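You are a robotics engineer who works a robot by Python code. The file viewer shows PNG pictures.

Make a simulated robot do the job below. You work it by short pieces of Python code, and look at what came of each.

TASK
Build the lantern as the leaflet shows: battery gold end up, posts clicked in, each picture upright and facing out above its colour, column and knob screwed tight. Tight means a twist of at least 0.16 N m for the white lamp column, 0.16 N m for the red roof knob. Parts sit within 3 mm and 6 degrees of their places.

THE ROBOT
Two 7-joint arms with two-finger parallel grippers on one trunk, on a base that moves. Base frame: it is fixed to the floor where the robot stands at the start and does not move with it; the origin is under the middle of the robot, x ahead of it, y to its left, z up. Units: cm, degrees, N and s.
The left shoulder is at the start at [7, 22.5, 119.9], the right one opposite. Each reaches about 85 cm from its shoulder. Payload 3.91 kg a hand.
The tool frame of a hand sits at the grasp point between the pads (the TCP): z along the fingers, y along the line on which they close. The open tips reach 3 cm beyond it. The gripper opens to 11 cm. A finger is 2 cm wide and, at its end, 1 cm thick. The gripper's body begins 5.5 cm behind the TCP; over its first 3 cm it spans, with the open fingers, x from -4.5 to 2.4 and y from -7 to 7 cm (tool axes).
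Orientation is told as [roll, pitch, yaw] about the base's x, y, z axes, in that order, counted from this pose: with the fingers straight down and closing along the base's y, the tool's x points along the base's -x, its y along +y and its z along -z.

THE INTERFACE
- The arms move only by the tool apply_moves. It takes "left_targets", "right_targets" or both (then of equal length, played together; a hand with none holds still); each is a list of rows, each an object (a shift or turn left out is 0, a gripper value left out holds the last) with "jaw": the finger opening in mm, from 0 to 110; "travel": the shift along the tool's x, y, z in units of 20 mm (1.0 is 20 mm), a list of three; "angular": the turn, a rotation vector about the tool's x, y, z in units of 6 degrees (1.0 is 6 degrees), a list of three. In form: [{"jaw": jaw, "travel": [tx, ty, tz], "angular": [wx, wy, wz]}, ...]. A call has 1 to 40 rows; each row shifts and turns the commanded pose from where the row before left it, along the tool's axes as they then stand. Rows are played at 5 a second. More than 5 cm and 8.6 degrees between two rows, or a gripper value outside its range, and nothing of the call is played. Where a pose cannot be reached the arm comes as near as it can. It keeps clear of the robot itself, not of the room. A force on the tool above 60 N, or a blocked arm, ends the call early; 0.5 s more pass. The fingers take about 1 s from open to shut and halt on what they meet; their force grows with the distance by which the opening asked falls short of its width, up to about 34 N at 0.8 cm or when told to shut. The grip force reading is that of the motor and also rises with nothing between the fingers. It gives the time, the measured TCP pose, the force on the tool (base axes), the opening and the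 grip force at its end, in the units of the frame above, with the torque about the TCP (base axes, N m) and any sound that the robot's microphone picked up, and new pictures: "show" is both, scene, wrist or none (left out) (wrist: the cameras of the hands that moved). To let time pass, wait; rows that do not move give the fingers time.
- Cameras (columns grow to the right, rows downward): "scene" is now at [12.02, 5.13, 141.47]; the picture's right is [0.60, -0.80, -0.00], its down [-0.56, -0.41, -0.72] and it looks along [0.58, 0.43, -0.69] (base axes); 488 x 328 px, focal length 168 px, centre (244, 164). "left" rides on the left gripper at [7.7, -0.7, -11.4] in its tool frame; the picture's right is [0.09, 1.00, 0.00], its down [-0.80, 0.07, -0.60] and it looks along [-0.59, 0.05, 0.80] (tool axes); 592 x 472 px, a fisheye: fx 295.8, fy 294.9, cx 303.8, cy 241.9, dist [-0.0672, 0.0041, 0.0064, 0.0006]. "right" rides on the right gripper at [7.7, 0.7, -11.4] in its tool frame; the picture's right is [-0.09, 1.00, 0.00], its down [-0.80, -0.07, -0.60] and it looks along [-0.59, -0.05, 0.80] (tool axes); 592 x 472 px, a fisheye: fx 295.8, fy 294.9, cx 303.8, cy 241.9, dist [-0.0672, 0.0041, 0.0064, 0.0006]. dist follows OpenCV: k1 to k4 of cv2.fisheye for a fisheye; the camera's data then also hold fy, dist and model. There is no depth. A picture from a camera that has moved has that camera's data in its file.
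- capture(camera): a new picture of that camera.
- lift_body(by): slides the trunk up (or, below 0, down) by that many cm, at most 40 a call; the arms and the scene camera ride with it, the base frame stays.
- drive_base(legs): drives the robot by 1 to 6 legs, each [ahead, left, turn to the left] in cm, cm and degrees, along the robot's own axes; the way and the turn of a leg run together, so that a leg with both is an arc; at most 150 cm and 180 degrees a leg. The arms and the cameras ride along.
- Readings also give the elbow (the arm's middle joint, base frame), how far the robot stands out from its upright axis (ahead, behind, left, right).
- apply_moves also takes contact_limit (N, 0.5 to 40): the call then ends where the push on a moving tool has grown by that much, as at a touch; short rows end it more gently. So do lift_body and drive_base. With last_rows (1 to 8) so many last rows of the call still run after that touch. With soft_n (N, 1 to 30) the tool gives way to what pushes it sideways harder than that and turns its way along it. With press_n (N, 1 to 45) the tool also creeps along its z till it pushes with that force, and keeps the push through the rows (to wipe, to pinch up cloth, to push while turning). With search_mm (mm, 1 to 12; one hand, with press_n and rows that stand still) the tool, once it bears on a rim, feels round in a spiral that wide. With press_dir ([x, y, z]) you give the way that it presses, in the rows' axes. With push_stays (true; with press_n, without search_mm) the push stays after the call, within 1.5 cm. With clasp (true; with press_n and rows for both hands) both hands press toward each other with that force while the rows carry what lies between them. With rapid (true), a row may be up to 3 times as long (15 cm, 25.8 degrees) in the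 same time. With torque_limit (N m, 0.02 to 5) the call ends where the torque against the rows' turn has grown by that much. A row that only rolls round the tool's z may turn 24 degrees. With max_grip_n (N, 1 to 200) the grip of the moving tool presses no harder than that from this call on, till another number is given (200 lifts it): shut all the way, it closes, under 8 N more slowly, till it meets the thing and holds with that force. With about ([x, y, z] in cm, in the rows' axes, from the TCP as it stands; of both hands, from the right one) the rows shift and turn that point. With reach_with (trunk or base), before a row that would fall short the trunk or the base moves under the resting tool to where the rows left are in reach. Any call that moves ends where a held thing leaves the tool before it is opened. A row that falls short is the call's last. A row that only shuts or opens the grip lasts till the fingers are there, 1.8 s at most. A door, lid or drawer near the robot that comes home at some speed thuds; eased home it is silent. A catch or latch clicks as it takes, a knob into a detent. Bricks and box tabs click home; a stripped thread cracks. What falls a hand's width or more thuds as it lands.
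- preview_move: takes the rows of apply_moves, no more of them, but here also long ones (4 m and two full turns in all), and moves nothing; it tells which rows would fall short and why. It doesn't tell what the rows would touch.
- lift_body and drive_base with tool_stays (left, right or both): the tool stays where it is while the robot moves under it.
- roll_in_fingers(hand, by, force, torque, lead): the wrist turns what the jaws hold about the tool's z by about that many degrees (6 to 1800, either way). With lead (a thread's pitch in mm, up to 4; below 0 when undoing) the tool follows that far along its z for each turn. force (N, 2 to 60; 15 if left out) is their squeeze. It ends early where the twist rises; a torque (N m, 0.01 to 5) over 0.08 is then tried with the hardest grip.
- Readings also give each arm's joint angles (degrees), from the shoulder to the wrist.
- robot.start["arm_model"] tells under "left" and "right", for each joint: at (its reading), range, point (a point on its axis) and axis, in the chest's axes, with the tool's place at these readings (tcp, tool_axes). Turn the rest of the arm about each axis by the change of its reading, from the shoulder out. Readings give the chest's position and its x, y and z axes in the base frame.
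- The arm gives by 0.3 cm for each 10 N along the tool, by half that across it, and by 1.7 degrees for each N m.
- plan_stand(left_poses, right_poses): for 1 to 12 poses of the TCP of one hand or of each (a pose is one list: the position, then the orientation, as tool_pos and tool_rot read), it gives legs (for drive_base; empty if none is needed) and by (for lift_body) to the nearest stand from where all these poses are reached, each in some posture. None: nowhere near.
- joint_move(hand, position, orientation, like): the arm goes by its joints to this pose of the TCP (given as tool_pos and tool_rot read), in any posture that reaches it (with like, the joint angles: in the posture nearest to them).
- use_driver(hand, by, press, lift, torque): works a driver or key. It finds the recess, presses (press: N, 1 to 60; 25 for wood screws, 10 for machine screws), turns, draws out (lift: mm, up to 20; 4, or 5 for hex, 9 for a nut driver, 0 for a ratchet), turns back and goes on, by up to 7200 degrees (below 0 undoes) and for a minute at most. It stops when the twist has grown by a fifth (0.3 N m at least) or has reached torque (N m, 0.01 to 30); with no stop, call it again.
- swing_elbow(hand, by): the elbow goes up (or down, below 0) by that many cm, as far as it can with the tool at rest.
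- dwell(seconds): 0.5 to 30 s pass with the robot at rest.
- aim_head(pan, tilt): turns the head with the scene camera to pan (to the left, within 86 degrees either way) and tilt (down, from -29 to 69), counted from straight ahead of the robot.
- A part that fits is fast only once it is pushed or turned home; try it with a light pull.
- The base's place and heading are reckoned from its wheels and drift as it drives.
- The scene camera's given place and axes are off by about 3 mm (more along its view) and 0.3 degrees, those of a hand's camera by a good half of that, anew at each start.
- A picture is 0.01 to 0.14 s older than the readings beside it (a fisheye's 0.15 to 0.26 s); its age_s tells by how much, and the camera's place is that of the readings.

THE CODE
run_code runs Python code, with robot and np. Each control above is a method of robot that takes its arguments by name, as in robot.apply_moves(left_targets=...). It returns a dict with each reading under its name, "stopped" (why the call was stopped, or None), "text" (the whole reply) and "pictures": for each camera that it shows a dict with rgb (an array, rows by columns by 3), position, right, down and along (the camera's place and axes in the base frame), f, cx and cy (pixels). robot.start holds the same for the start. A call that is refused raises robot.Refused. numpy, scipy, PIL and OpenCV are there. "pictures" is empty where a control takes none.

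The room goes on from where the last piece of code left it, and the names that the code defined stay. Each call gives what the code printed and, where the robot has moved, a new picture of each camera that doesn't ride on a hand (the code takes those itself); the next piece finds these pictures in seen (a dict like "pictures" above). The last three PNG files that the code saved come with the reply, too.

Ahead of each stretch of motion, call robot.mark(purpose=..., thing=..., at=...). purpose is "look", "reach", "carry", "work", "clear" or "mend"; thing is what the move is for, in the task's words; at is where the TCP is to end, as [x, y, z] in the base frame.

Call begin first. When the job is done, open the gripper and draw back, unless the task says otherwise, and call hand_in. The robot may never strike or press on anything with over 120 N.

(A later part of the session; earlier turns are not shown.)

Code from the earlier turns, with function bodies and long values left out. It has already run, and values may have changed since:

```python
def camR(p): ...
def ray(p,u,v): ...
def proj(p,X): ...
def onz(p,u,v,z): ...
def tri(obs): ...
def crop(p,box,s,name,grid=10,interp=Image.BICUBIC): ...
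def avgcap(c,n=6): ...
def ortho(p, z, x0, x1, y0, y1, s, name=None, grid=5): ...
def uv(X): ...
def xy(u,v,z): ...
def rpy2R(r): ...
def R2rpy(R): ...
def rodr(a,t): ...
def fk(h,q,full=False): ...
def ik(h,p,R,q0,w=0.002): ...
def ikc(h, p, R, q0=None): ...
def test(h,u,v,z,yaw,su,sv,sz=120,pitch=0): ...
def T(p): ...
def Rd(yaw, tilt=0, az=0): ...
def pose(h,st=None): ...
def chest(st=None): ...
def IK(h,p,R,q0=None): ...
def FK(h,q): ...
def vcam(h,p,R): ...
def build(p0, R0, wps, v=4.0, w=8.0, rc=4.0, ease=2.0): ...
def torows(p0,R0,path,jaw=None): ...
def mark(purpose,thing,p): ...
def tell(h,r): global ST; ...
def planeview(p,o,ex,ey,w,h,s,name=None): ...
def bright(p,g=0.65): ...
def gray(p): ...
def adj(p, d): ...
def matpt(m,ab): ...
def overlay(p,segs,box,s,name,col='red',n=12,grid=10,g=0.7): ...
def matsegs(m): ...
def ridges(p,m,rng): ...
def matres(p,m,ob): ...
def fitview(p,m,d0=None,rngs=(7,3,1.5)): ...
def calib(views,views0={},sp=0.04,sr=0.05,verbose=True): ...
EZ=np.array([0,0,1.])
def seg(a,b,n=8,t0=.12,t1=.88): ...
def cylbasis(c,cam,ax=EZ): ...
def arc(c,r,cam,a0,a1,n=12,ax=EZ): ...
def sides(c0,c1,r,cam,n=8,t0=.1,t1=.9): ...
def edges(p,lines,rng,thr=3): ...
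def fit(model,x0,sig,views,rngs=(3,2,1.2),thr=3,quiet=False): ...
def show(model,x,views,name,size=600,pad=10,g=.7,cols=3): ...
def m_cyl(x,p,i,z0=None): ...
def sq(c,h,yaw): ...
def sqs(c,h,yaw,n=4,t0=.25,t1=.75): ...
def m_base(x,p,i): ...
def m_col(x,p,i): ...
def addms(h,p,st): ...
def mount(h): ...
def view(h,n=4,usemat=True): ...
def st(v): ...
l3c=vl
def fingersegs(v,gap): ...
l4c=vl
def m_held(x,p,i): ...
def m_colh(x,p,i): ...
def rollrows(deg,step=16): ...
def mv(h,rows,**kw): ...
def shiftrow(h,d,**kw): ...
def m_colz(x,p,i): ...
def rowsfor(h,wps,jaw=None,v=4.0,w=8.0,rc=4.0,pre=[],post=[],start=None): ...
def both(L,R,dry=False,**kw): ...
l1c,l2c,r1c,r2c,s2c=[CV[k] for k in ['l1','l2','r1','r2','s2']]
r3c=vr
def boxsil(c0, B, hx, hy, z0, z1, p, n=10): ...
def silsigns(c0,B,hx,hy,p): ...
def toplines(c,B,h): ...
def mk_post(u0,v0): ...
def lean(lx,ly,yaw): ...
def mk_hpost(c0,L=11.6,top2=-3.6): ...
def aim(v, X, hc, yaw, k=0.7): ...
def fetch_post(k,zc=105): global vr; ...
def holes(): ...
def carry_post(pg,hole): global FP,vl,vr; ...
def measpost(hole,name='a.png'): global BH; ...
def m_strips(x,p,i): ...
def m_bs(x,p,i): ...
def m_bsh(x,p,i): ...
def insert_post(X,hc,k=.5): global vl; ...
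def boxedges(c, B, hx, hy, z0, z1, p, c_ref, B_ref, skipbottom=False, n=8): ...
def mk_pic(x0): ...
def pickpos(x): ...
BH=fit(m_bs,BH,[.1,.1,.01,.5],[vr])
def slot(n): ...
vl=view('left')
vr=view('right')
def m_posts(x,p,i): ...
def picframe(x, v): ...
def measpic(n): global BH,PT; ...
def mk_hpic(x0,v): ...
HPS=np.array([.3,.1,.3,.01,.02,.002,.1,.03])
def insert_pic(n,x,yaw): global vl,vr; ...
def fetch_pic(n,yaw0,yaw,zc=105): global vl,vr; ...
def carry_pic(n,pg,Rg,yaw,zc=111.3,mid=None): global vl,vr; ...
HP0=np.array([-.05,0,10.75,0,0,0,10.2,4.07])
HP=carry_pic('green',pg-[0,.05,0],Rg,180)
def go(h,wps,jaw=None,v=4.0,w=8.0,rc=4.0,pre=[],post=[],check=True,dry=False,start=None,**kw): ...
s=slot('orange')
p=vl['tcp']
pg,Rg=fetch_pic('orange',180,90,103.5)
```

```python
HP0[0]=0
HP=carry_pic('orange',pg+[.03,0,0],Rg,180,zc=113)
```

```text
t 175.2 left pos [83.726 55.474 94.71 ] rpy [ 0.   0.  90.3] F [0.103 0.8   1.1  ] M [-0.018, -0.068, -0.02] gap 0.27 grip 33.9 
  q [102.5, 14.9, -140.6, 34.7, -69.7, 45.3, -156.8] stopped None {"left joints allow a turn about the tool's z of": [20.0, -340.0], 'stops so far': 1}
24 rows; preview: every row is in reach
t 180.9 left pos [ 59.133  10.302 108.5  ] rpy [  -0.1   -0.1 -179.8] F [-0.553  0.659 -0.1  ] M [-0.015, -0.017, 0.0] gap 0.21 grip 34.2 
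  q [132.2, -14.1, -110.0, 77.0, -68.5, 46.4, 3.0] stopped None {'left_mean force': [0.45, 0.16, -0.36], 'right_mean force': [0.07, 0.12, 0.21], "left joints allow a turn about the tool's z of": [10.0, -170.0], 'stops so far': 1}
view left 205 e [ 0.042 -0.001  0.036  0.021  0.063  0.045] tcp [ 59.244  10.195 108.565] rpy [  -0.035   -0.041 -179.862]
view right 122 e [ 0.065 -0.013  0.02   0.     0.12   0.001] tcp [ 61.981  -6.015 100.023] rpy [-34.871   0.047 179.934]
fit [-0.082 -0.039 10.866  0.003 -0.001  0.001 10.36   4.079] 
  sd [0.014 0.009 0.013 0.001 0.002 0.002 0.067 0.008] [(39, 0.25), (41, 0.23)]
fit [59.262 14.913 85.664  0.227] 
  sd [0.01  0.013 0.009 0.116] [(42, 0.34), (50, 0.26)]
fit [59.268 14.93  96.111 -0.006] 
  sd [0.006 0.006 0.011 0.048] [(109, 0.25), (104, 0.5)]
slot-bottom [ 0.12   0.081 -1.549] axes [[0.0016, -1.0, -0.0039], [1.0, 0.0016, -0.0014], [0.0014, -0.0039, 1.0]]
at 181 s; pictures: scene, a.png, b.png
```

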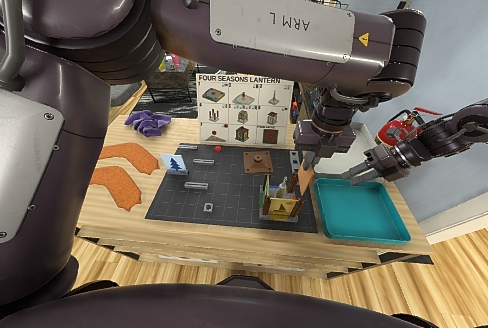

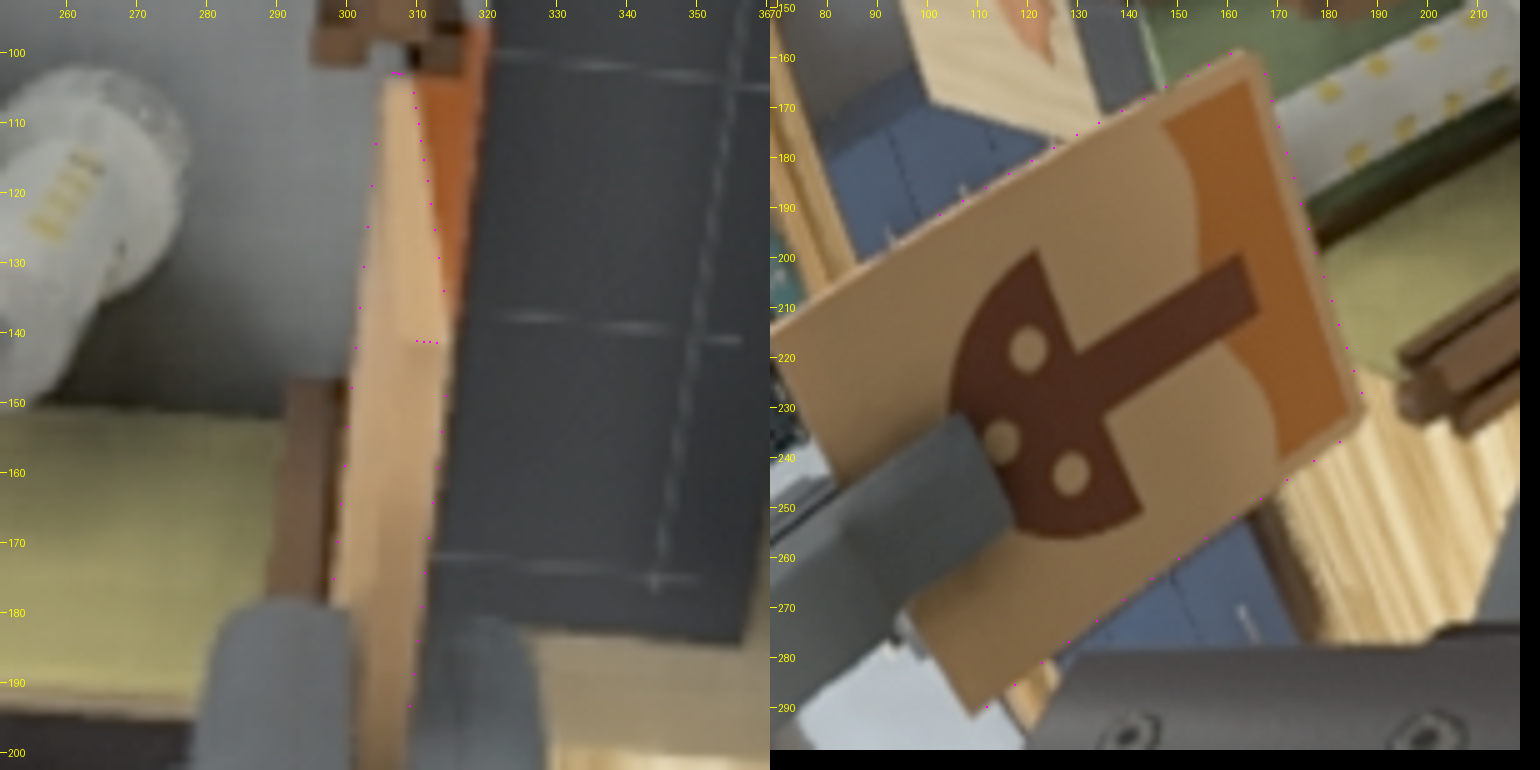

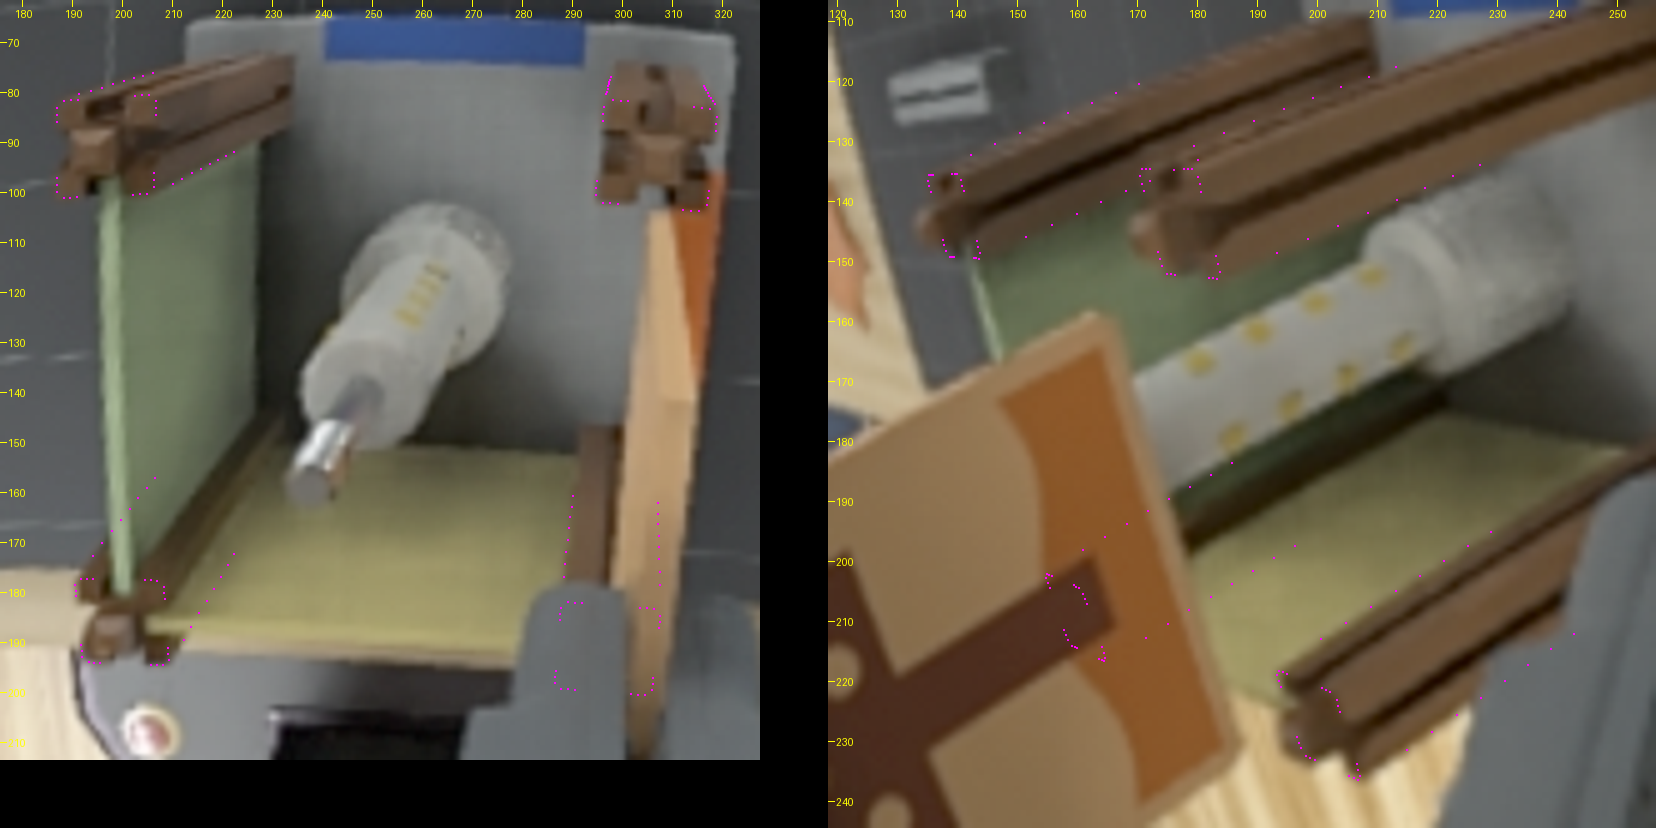

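```python
l9c=vl
insert_pic('orange',HP,180)
```

```text
[ 59.352  10.31  107.016] [   0.142    0.024 -179.847]
32 rows; preview: every row is in reach
t 187.7 left pos [59.354 10.276 96.6  ] rpy [  -0.1   -0.1 -179.8] F [ 0.29  -0.075 -0.1  ] M [0.005, 0.019, 0.0] gap 0.21 grip 34.4 
  q [118.1, -15.4, -115.0, 80.2, -61.7, 31.9, 7.9] stopped stopped in row 32 (left hand): the force on the tool changed by as much as was asked; the commanded pose now lies on the row's line, as far along as the tool got {"left joints allow a turn about the tool's z of": [30.0, -170.0], 'stops so far': 1, 'stopped in row 32 (left hand)': "the force on the tool changed by as much as was asked; the commanded pose now lies on the row's line, as far along as the tool got"}
over seat 0.06360395632123073
view left 150 e [-0.019 -0.045  0.01   0.047 -0.034  0.037] tcp [59.397 10.311 96.575] rpy [  -0.043   -0.074 -179.849]
view right 124 e [ 0.069 -0.022  0.008  0.024  0.119  0.003] tcp [ 62.002  -6.024 100.003] rpy [-34.866   0.045 179.931]
at 188 s; pictures: scene, a.png, b.png
```

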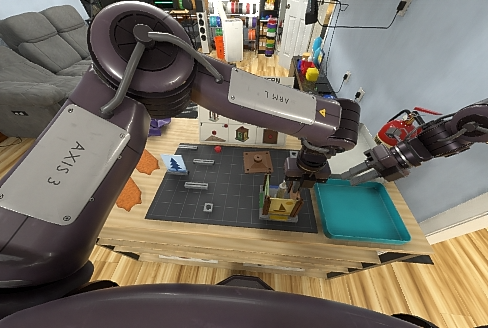

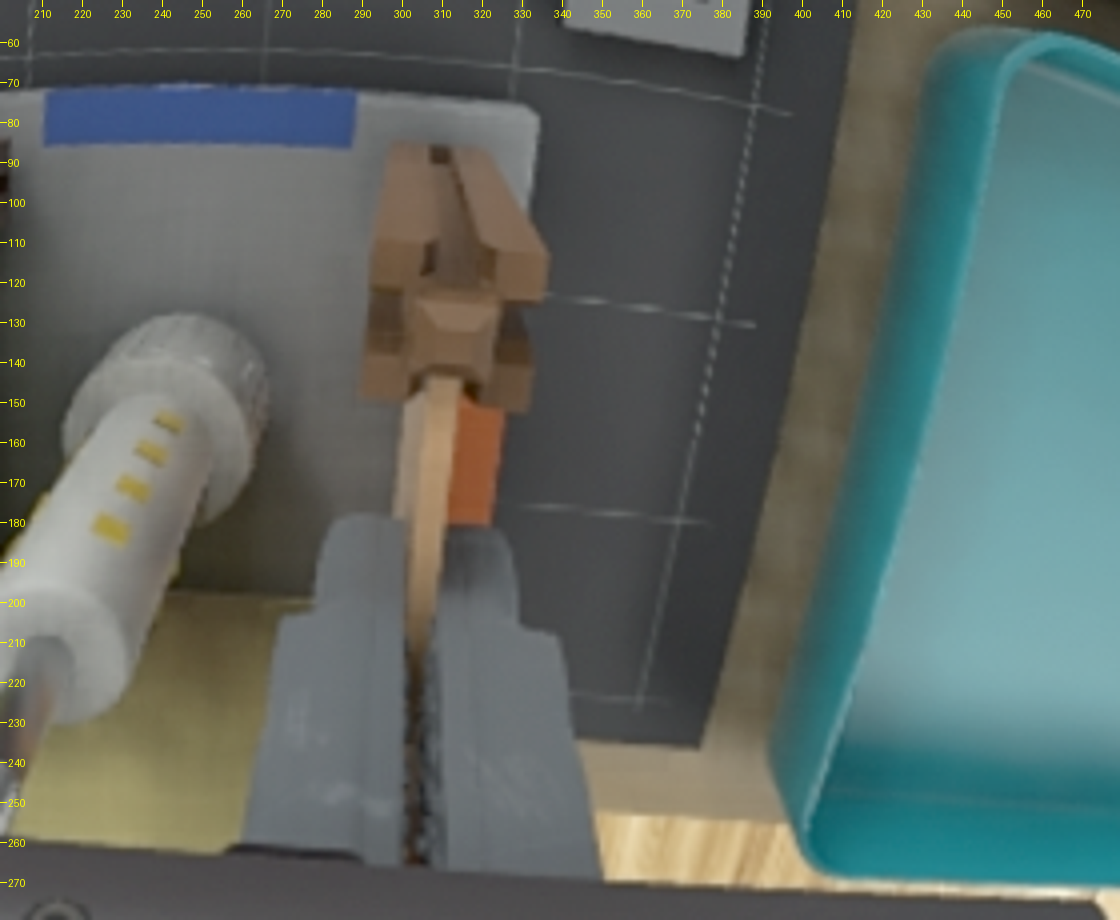

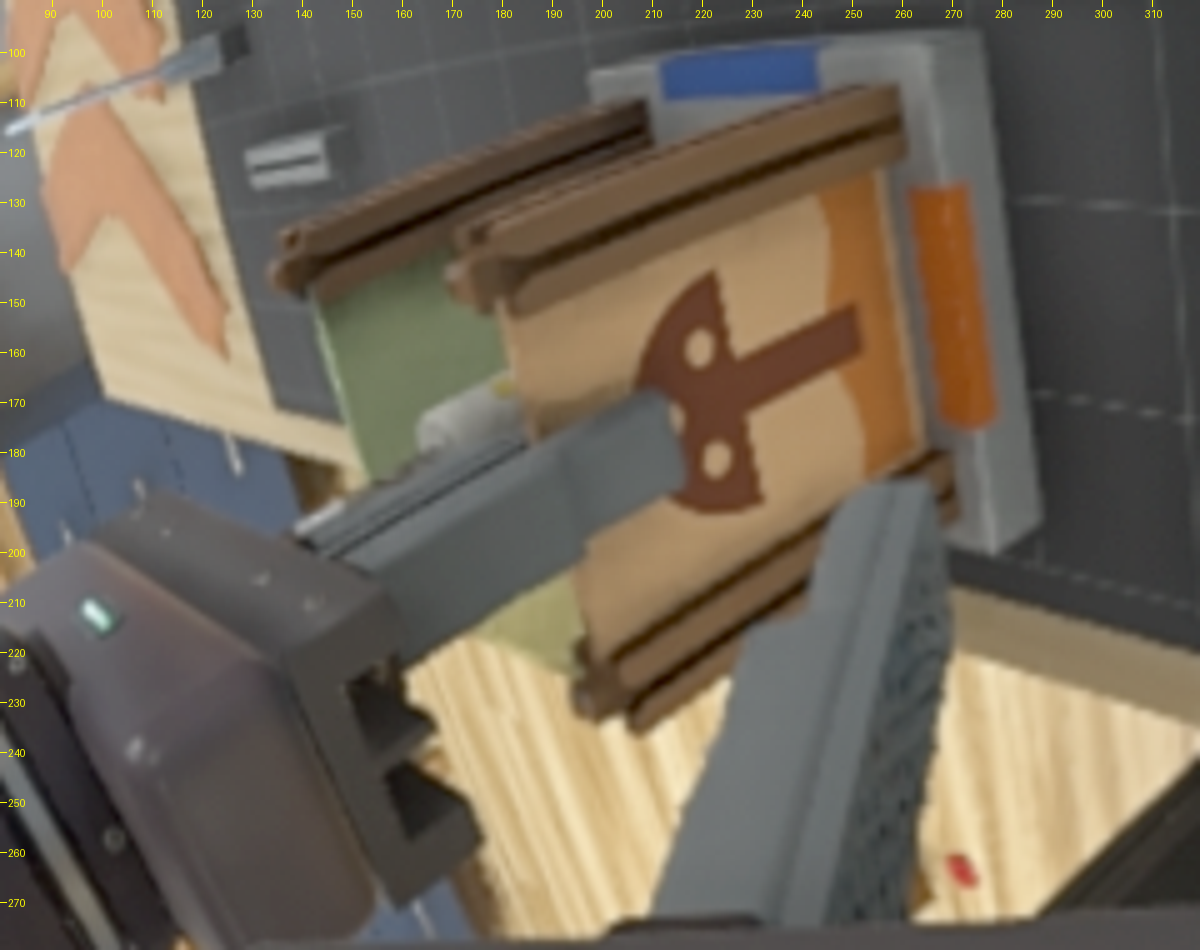

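```python
pg,Rg=fetch_pic('blue',180,90,106.5)
```

```text
24 rows; preview: every row is in reach
t 193.9 left pos [69.534 55.591 94.51 ] rpy [ 0.1  0.3 90.5] F [-0.484  0.125  0.   ] M [0.022, 0.046, -0.02] gap 2.46 grip 0.0 
  q [120.4, 45.4, -133.6, 90.8, -68.4, 20.7, -138.3] stopped None {'left_mean force': [0.05, 0.14, 0.11], 'right_mean force': [0.13, 0.06, -0.13], "left joints allow a turn about the tool's z of": [40.0, -310.0], 'stops so far': 1}
view left 125 e [-0.078 -0.057 -0.024 -0.015 -0.082  0.037] tcp [69.599 55.728 94.528] rpy [ 0.034  0.429 90.329]
view right 110 e [-0.033 -0.042 -0.071  0.025  0.005 -0.102] tcp [61.952 -5.945 99.995] rpy [-34.866   0.086 179.896]
fit [70.127 55.527 94.276 -0.259  0.039  0.16   4.025] 
  sd [0.009 0.099 0.03  0.127 0.002 0.008 0.01 ] [(36, 0.31)]
off [ 0.067 -0.207  0.222] [ 0.152 -0.201  0.222]
at 194 s; pictures: scene, a.png, b.png
```

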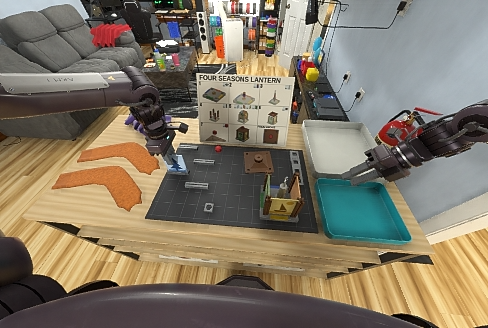

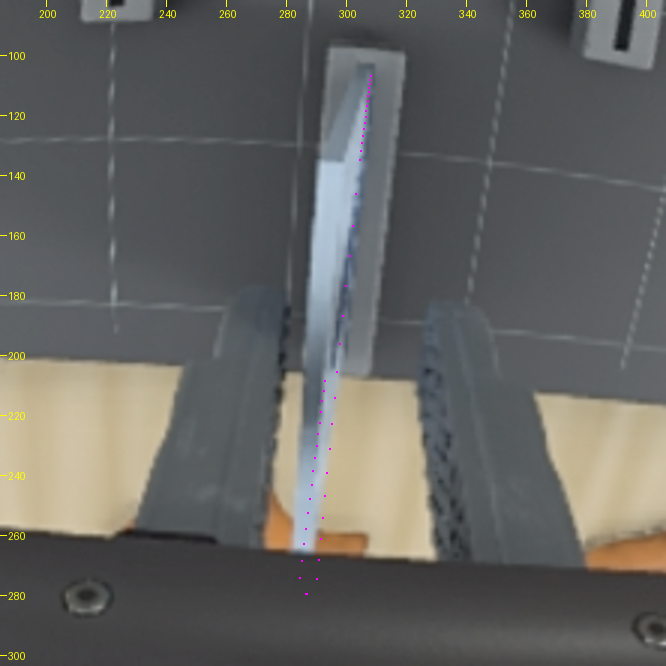

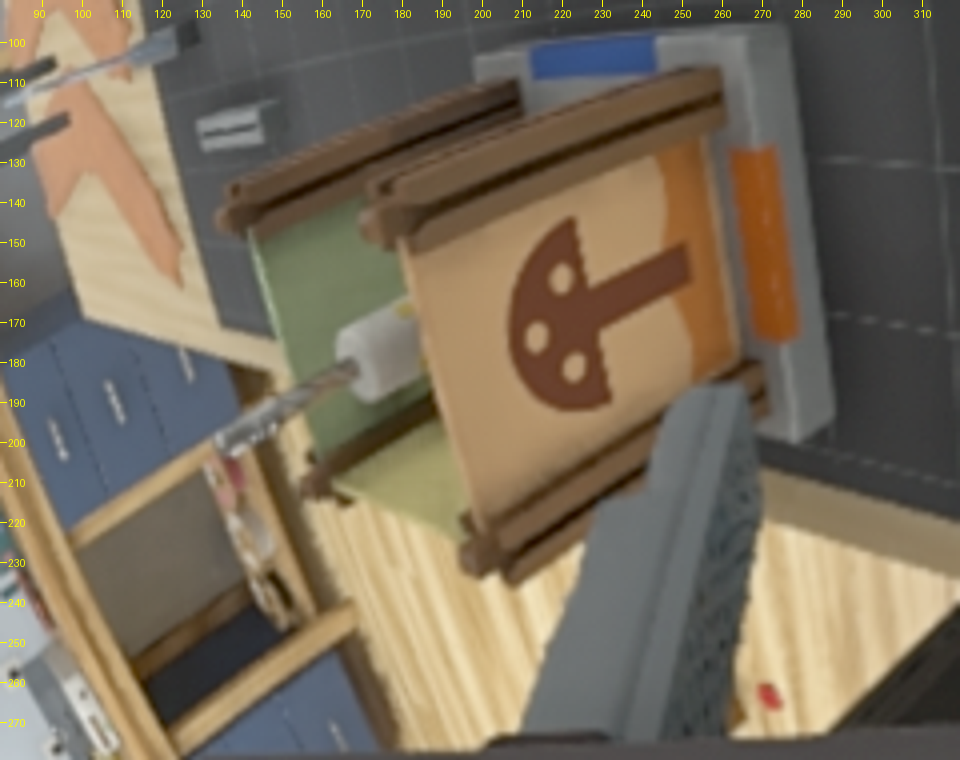

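```python
HP=carry_pic('blue',pg+[.06,0,0],Rg,270,zc=111.3)
```

```text
t 194.7 left pos [69.658 55.393 94.86 ] rpy [-0.3 -0.2 90.4] F [-0.674  0.588  0.   ] M [-0.002, 0.073, 0.04] gap 0.24 grip 34.3 
  q [120.5, 44.9, -133.4, 91.1, -68.6, 20.3, -137.6] stopped None {"left joints allow a turn about the tool's z of": [40.0, -310.0], 'stops so far': 1}
32 rows; preview: every row is in reach
t 201.8 left pos [ 63.945  14.729 108.41 ] rpy [  0.2   0.4 -89.8] F [ 0.559  0.165 -0.6  ] M [0.01, -0.003, -0.01] gap 0.23 grip 34.3 
  q [130.4, -9.7, -114.8, 75.0, -70.0, 46.2, 84.2] stopped None {'left_mean force': [0.03, 0.26, -0.11], 'right_mean force': [0.43, 0.07, 0.01], "left joints allow a turn about the tool's z of": [90.0, -90.0], 'stops so far': 1}
view left 103 e [ 0.003  0.053  0.066 -0.096  0.005 -0.002] tcp [ 64.079  14.629 108.461] rpy [  0.09    0.214 -89.901]
view right 124 e [ 0.043 -0.017  0.016 -0.026  0.1   -0.012] tcp [ 61.982  -6.013 100.021] rpy [-34.874   0.08  179.921]
fit [-0.144 -0.064 10.788  0.005  0.004  0.005 10.211  4.092] 
  sd [0.022 0.009 0.03  0.001 0.003 0.001 0.096 0.014] [(37, 0.26), (41, 0.62)]
fit [59.25  14.952 85.658 -0.115] 
  sd [0.01  0.011 0.009 0.103] [(49, 0.65), (45, 0.27)]
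fit [59.258 14.975 96.075 -0.051] 
  sd [0.005 0.006 0.009 0.045] [(113, 0.25), (116, 0.61)]
slot-bottom [-0.178  0.432 -1.522] axes [[1.0, -0.0032, -0.0032], [0.0032, 1.0, 0.0078], [0.0031, -0.0078, 1.0]]
at 202 s; pictures: scene, a.png, b.png
```

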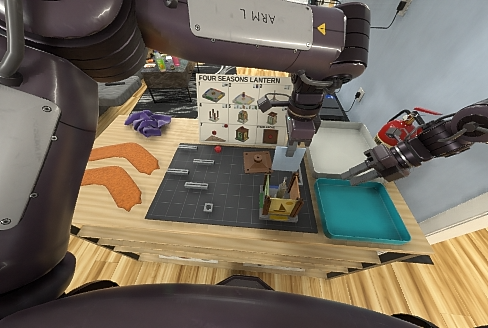

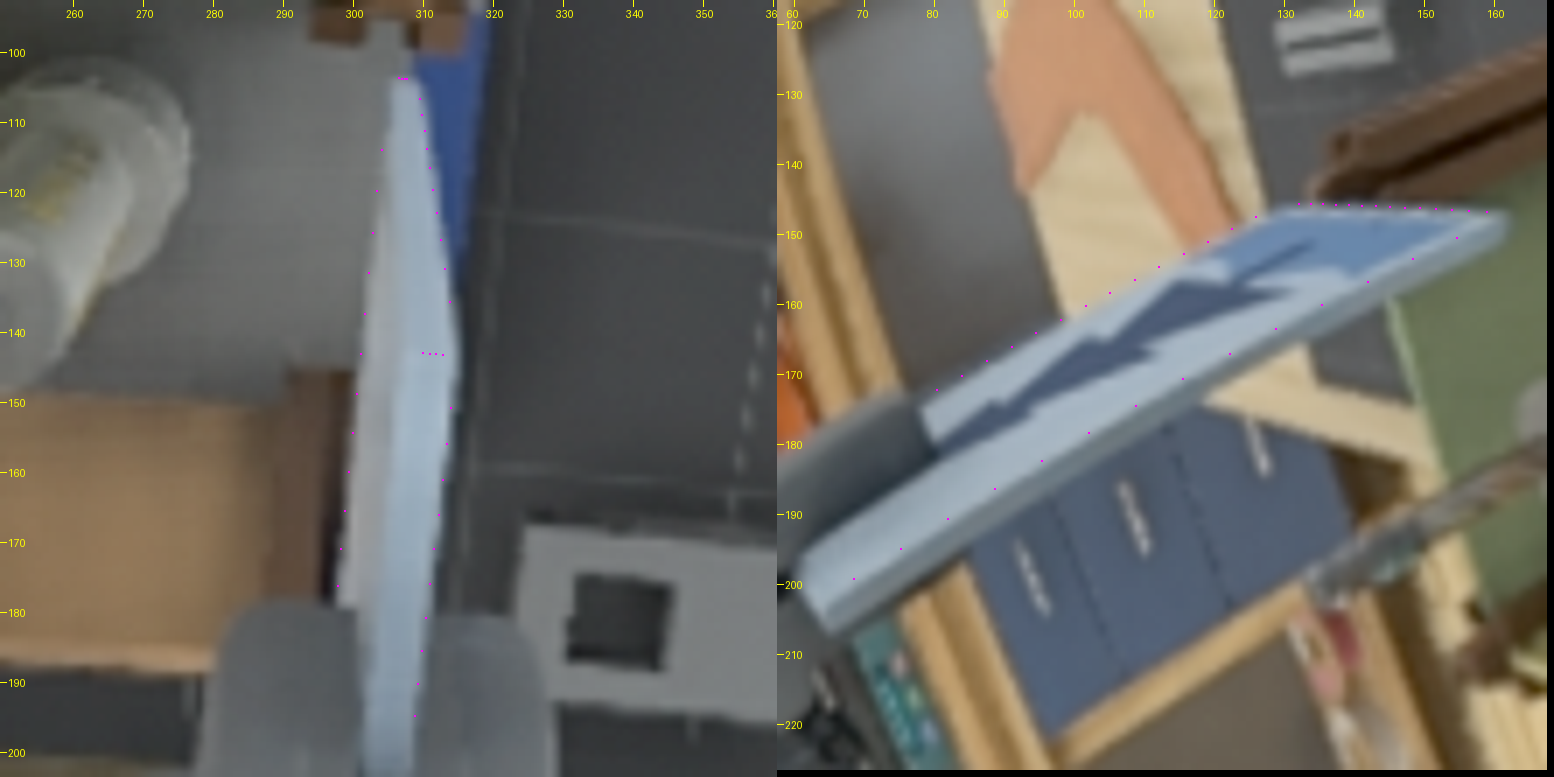

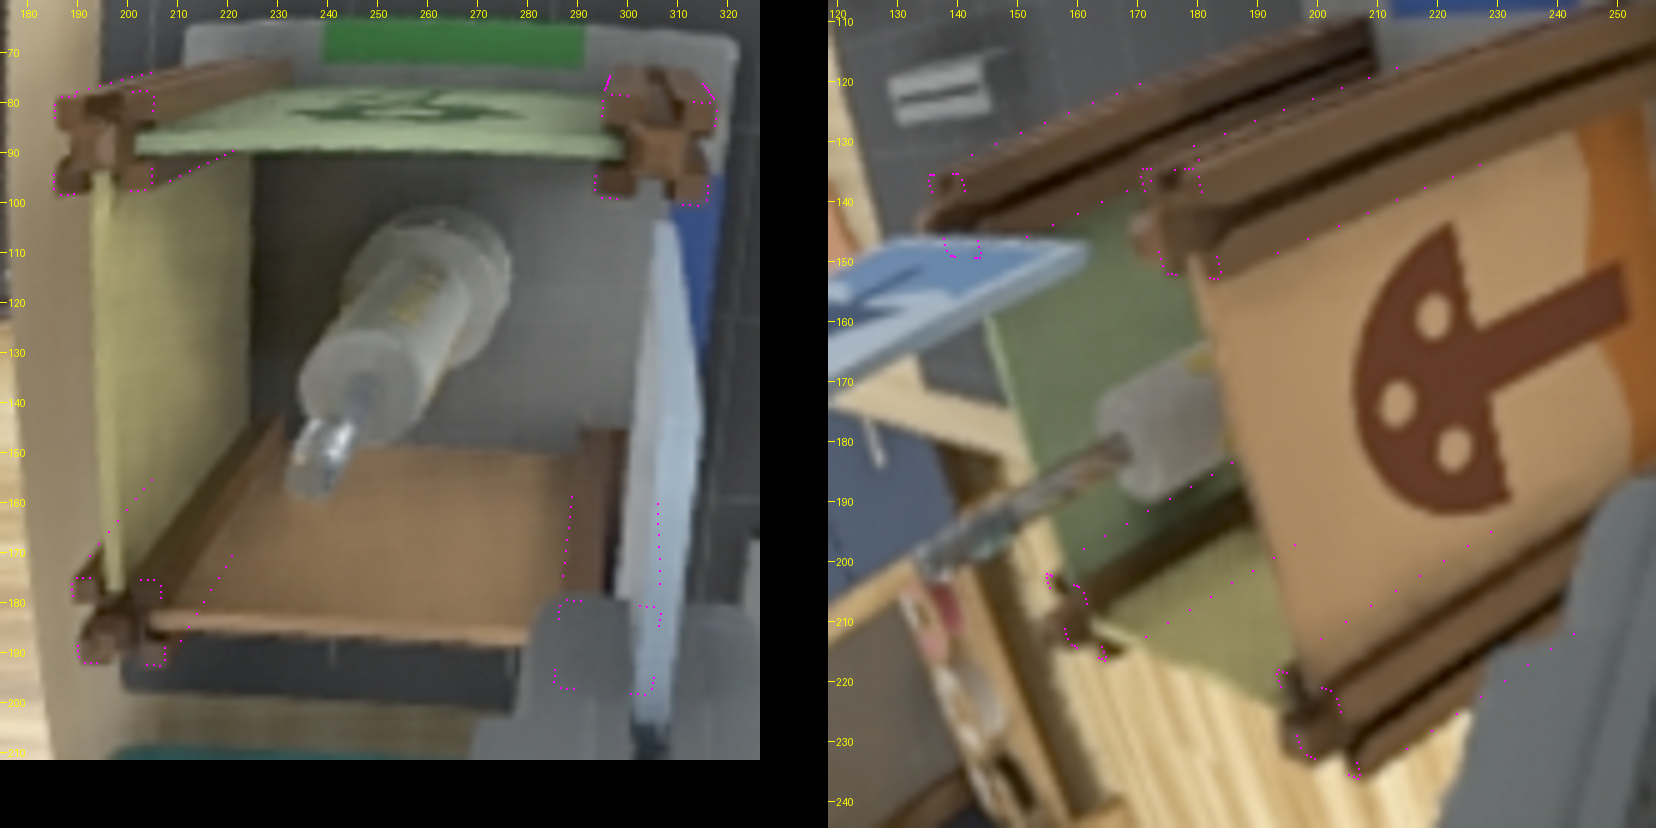

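```python
l10c=vl
HP[1]=-.05;HP[3]=.003;HP[5]=.002;HP[0]=-.125;BH[3]=0.03
insert_pic('blue',HP,270)
```

```text
[ 63.875  15.118 106.938] [  0.155  -0.142 -89.865]
33 rows; preview: every row is in reach
t 208.8 left pos [63.819 15.081 96.59 ] rpy [  0.1  -0.3 -89.8] F [-0.16  -1.818 -0.6  ] M [-0.117, -0.011, -0.03] gap 0.23 grip 34.4 
  q [117.2, -8.3, -118.1, 80.7, -61.7, 31.2, 90.4] stopped stopped in row 32 (left hand): the force on the tool changed by as much as was asked; the commanded pose now lies on the row's line, as far along as the tool got {"left joints allow a turn about the tool's z of": [100.0, -90.0], 'stops so far': 1, 'stopped in row 32 (left hand)': "the force on the tool changed by as much as was asked; the commanded pose now lies on the row's line, as far along as the tool got"}
over seat 0.1323534618620812
view left 85 e [-0.019 -0.023  0.137 -0.036 -0.106 -0.031] tcp [63.84  15.173 96.57 ] rpy [  0.072  -0.312 -89.859]
view right 122 e [ 0.059 -0.022  0.01  -0.009  0.114 -0.014] tcp [61.994 -6.043 99.991] rpy [-34.866   0.084 179.929]
at 209 s; pictures: scene, a.png, b.png
```

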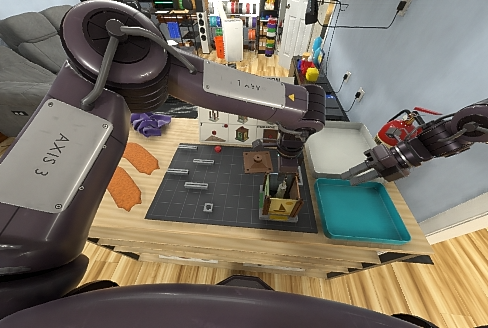

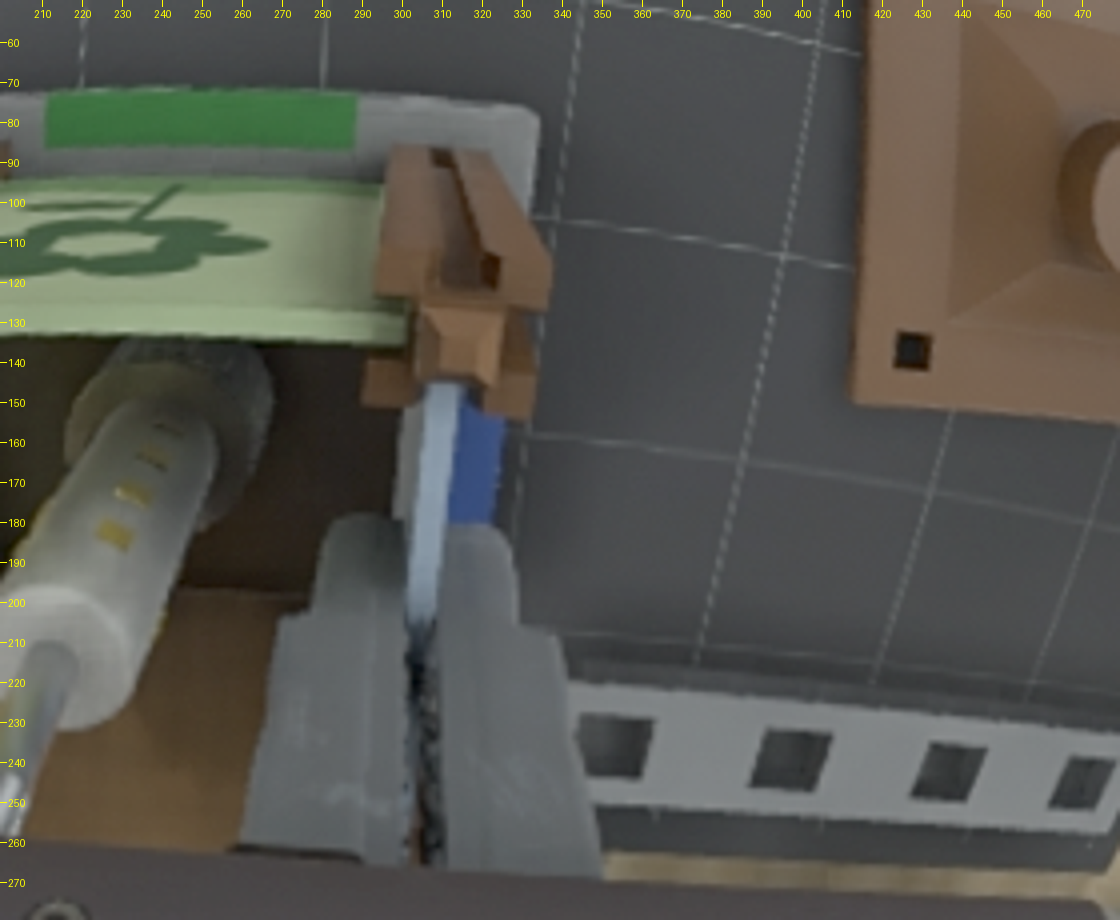

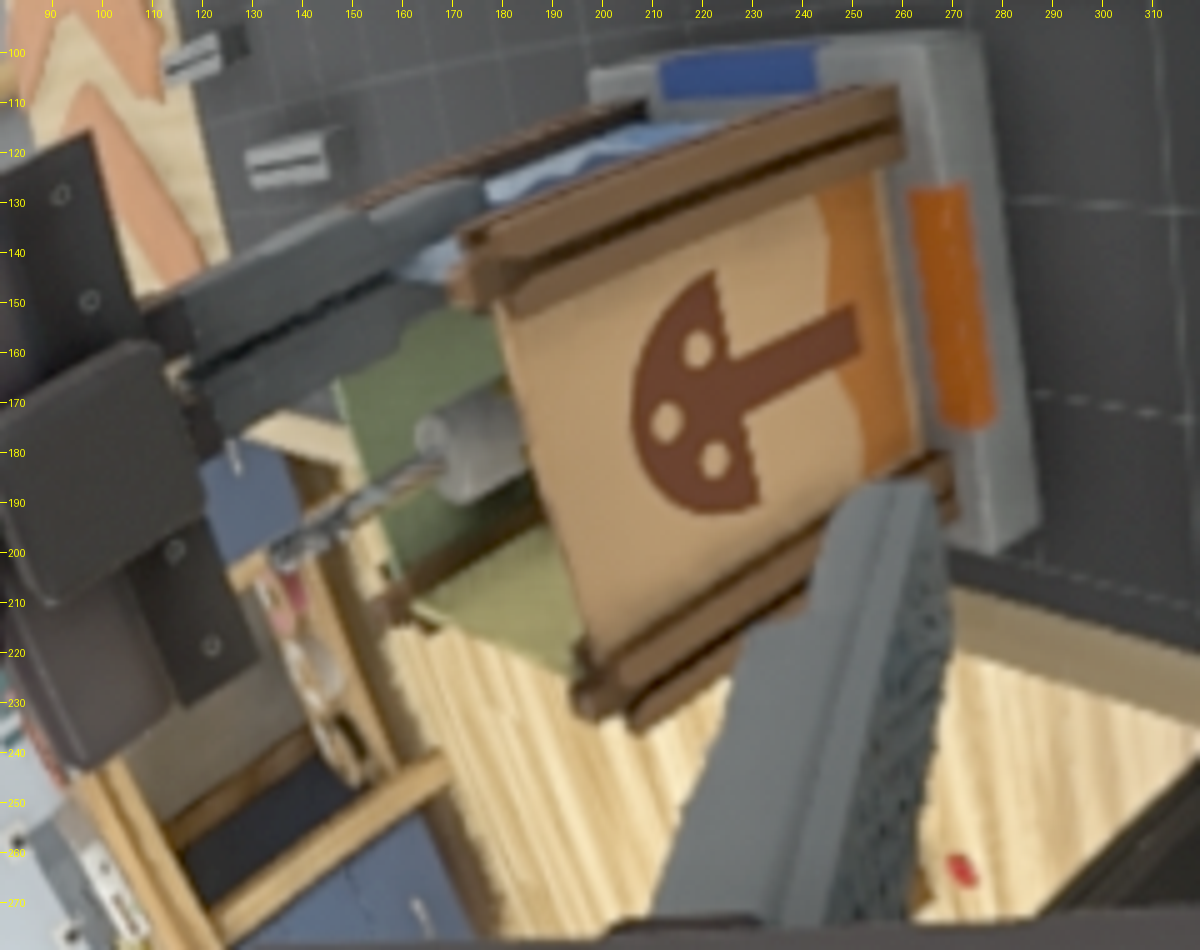

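```python
l11c=vl
def m_roof(x,p,i):
    # x: plate-top centre(3), yaw, half side, hole half, hub radius, hub top, hub foot, bore
    c=np.array(x[:3]);L=[]
    for q in sq(c,4.6,x[3]): L+=sqs(q,x[5],x[3],3,.3,.7)
    C=sq(c,x[4],x[3]);C0=sq([78.6,22.75,84.2],5.8,8)
    for k in range(4):
        mid=(C0[k]+C0[(k+1)%4])/2;near=(p['position']-mid)@(mid-[78.6,22.75,84.2])>0
        if not near: L.append(seg(C[k],C[(k+1)%4],10))
    L+=[arc(c+EZ*x[7],x[6],p,-170,170,24),arc(c+EZ*x[7],x[9],p,-160,160,10)]+sides(c+EZ*x[8],c+EZ*x[7],x[6],p,4,.3,.8)+[arc(c+EZ*x[8],x[6],p,-60,60,10)]
    return L
vs=[r3c,l3c,l2c,l11c]
RF=fit(m_roof,[78.58,22.78,84.2,8,5.8,.45,1.7,2.65,1.4,.4],[.3,.3,.3,2,.3,.1,.2,.3,.4,.1],vs,rngs=(4,3,2,1.2));show(m_roof,RF,vs,'a.png',size=700,cols=2)
vs=[l3c,l2c,r2c,l4c]
KN=fit(m_cyl,[84.05,41.45,1.35,1.8],[.5,.5,.3,.5],vs,rngs=(4,3,2,1.2));show(m_cyl,KN,vs,'b.png',size=450,cols=4)
```

```text
fit [78.612 22.745 84.273  8.285  5.964  0.449  1.781  2.585  0.99   0.441] 
  sd [0.004 0.004 0.008 0.05  0.007 0.004 0.006 0.012 0.02  0.009] [(126, 0.16), (115, 0.21), (104, 0.26), (126, 0.22)]
fit [84.15  41.426  1.386  1.692] 
  sd [0.006 0.01  0.006 0.018] [(40, 0.34), (40, 0.21), (39, 0.29), (40, 0.23)]
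at 209 s; pictures: a.png, b.png
```

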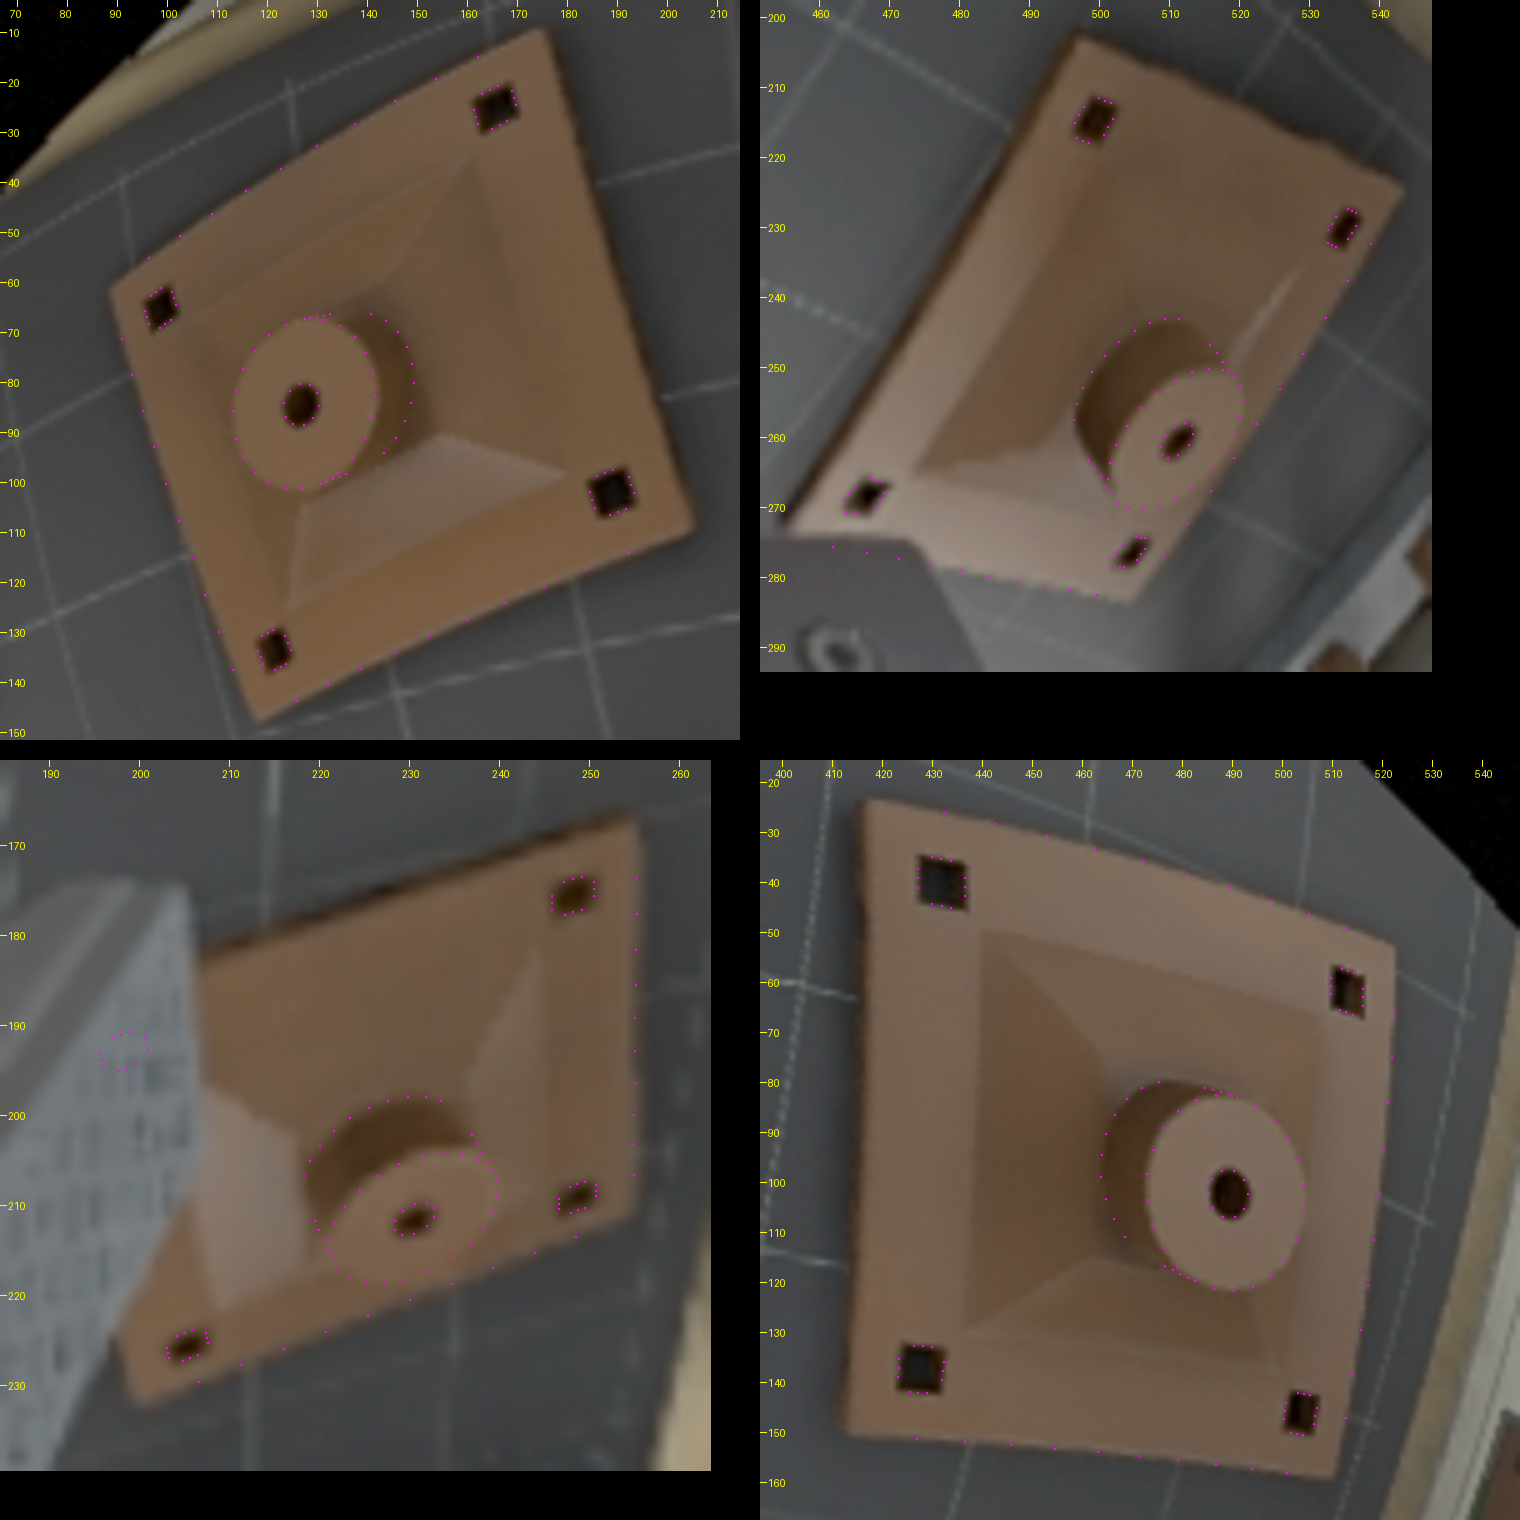

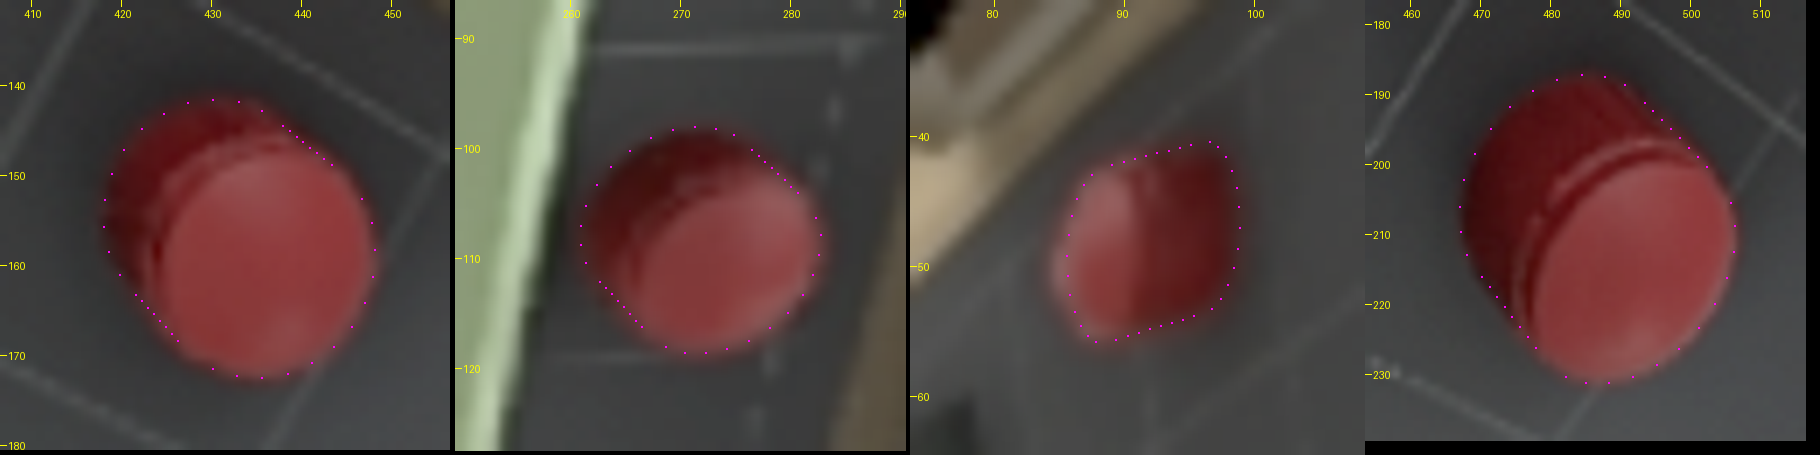

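```python
p,R=st(vl);pg=np.array([RF[0],RF[1],88.55]);Rg=Rd(270+RF[3])
mark('reach','roof',pg)
r=go('left',[((p[0],p[1],102.5),R,2.5),((pg[0],pg[1],97),Rg,4),(pg,Rg)],v=[2.5,3.5,1.8],jaw=lambda s:24 if s<1.1 else 54,pre=[{'jaw':24}],post=[{},{}],start=(p,R))
vl=view('left');vr=view('right')
def m_roof4(x,p,i): return m_roof(np.r_[x,RF[4:]],p,i)
x=fit(m_roof4,RF[:4],[.2,.2,.02,1],[vl]);show(m_roof4,x,[vl],'a.png',size=800);print(pg-vl['tcp'])
crop(bright(vr),(80,90,320,280),4,'b.png')
```

```text
17 rows; preview: every row is in reach
t 213.6 left pos [78.57  22.794 88.51 ] rpy [  0.1   0.3 -81.6] F [ 0.265 -0.172  0.5  ] M [0.012, 0.007, 0.02] gap 5.45 grip 0.0 
  q [99.2, -15.1, -138.3, 40.7, -58.5, 42.5, 72.9] stopped None {'left_mean force': [0.23, 0.11, -0.22], 'right_mean force': [0.21, 0.14, 0.33], "left joints allow a turn about the tool's z of": [250.0, -70.0], 'stops so far': 1}
view left 84 e [ 0.022 -0.014  0.115 -0.006 -0.047  0.039] tcp [78.736 22.843 88.563] rpy [  0.141   0.2   -81.626]
view right 105 e [ 0.053 -0.018  0.018 -0.028  0.099  0.008] tcp [ 61.98   -6.013 100.012] rpy [-34.861   0.07  179.914]
fit [78.83  22.586 84.274  9.184] 
  sd [0.013 0.022 0.018 0.18 ] [(23, 0.72)]
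[-0.124 -0.099 -0.013]
at 214 s; pictures: scene, a.png, b.png
```

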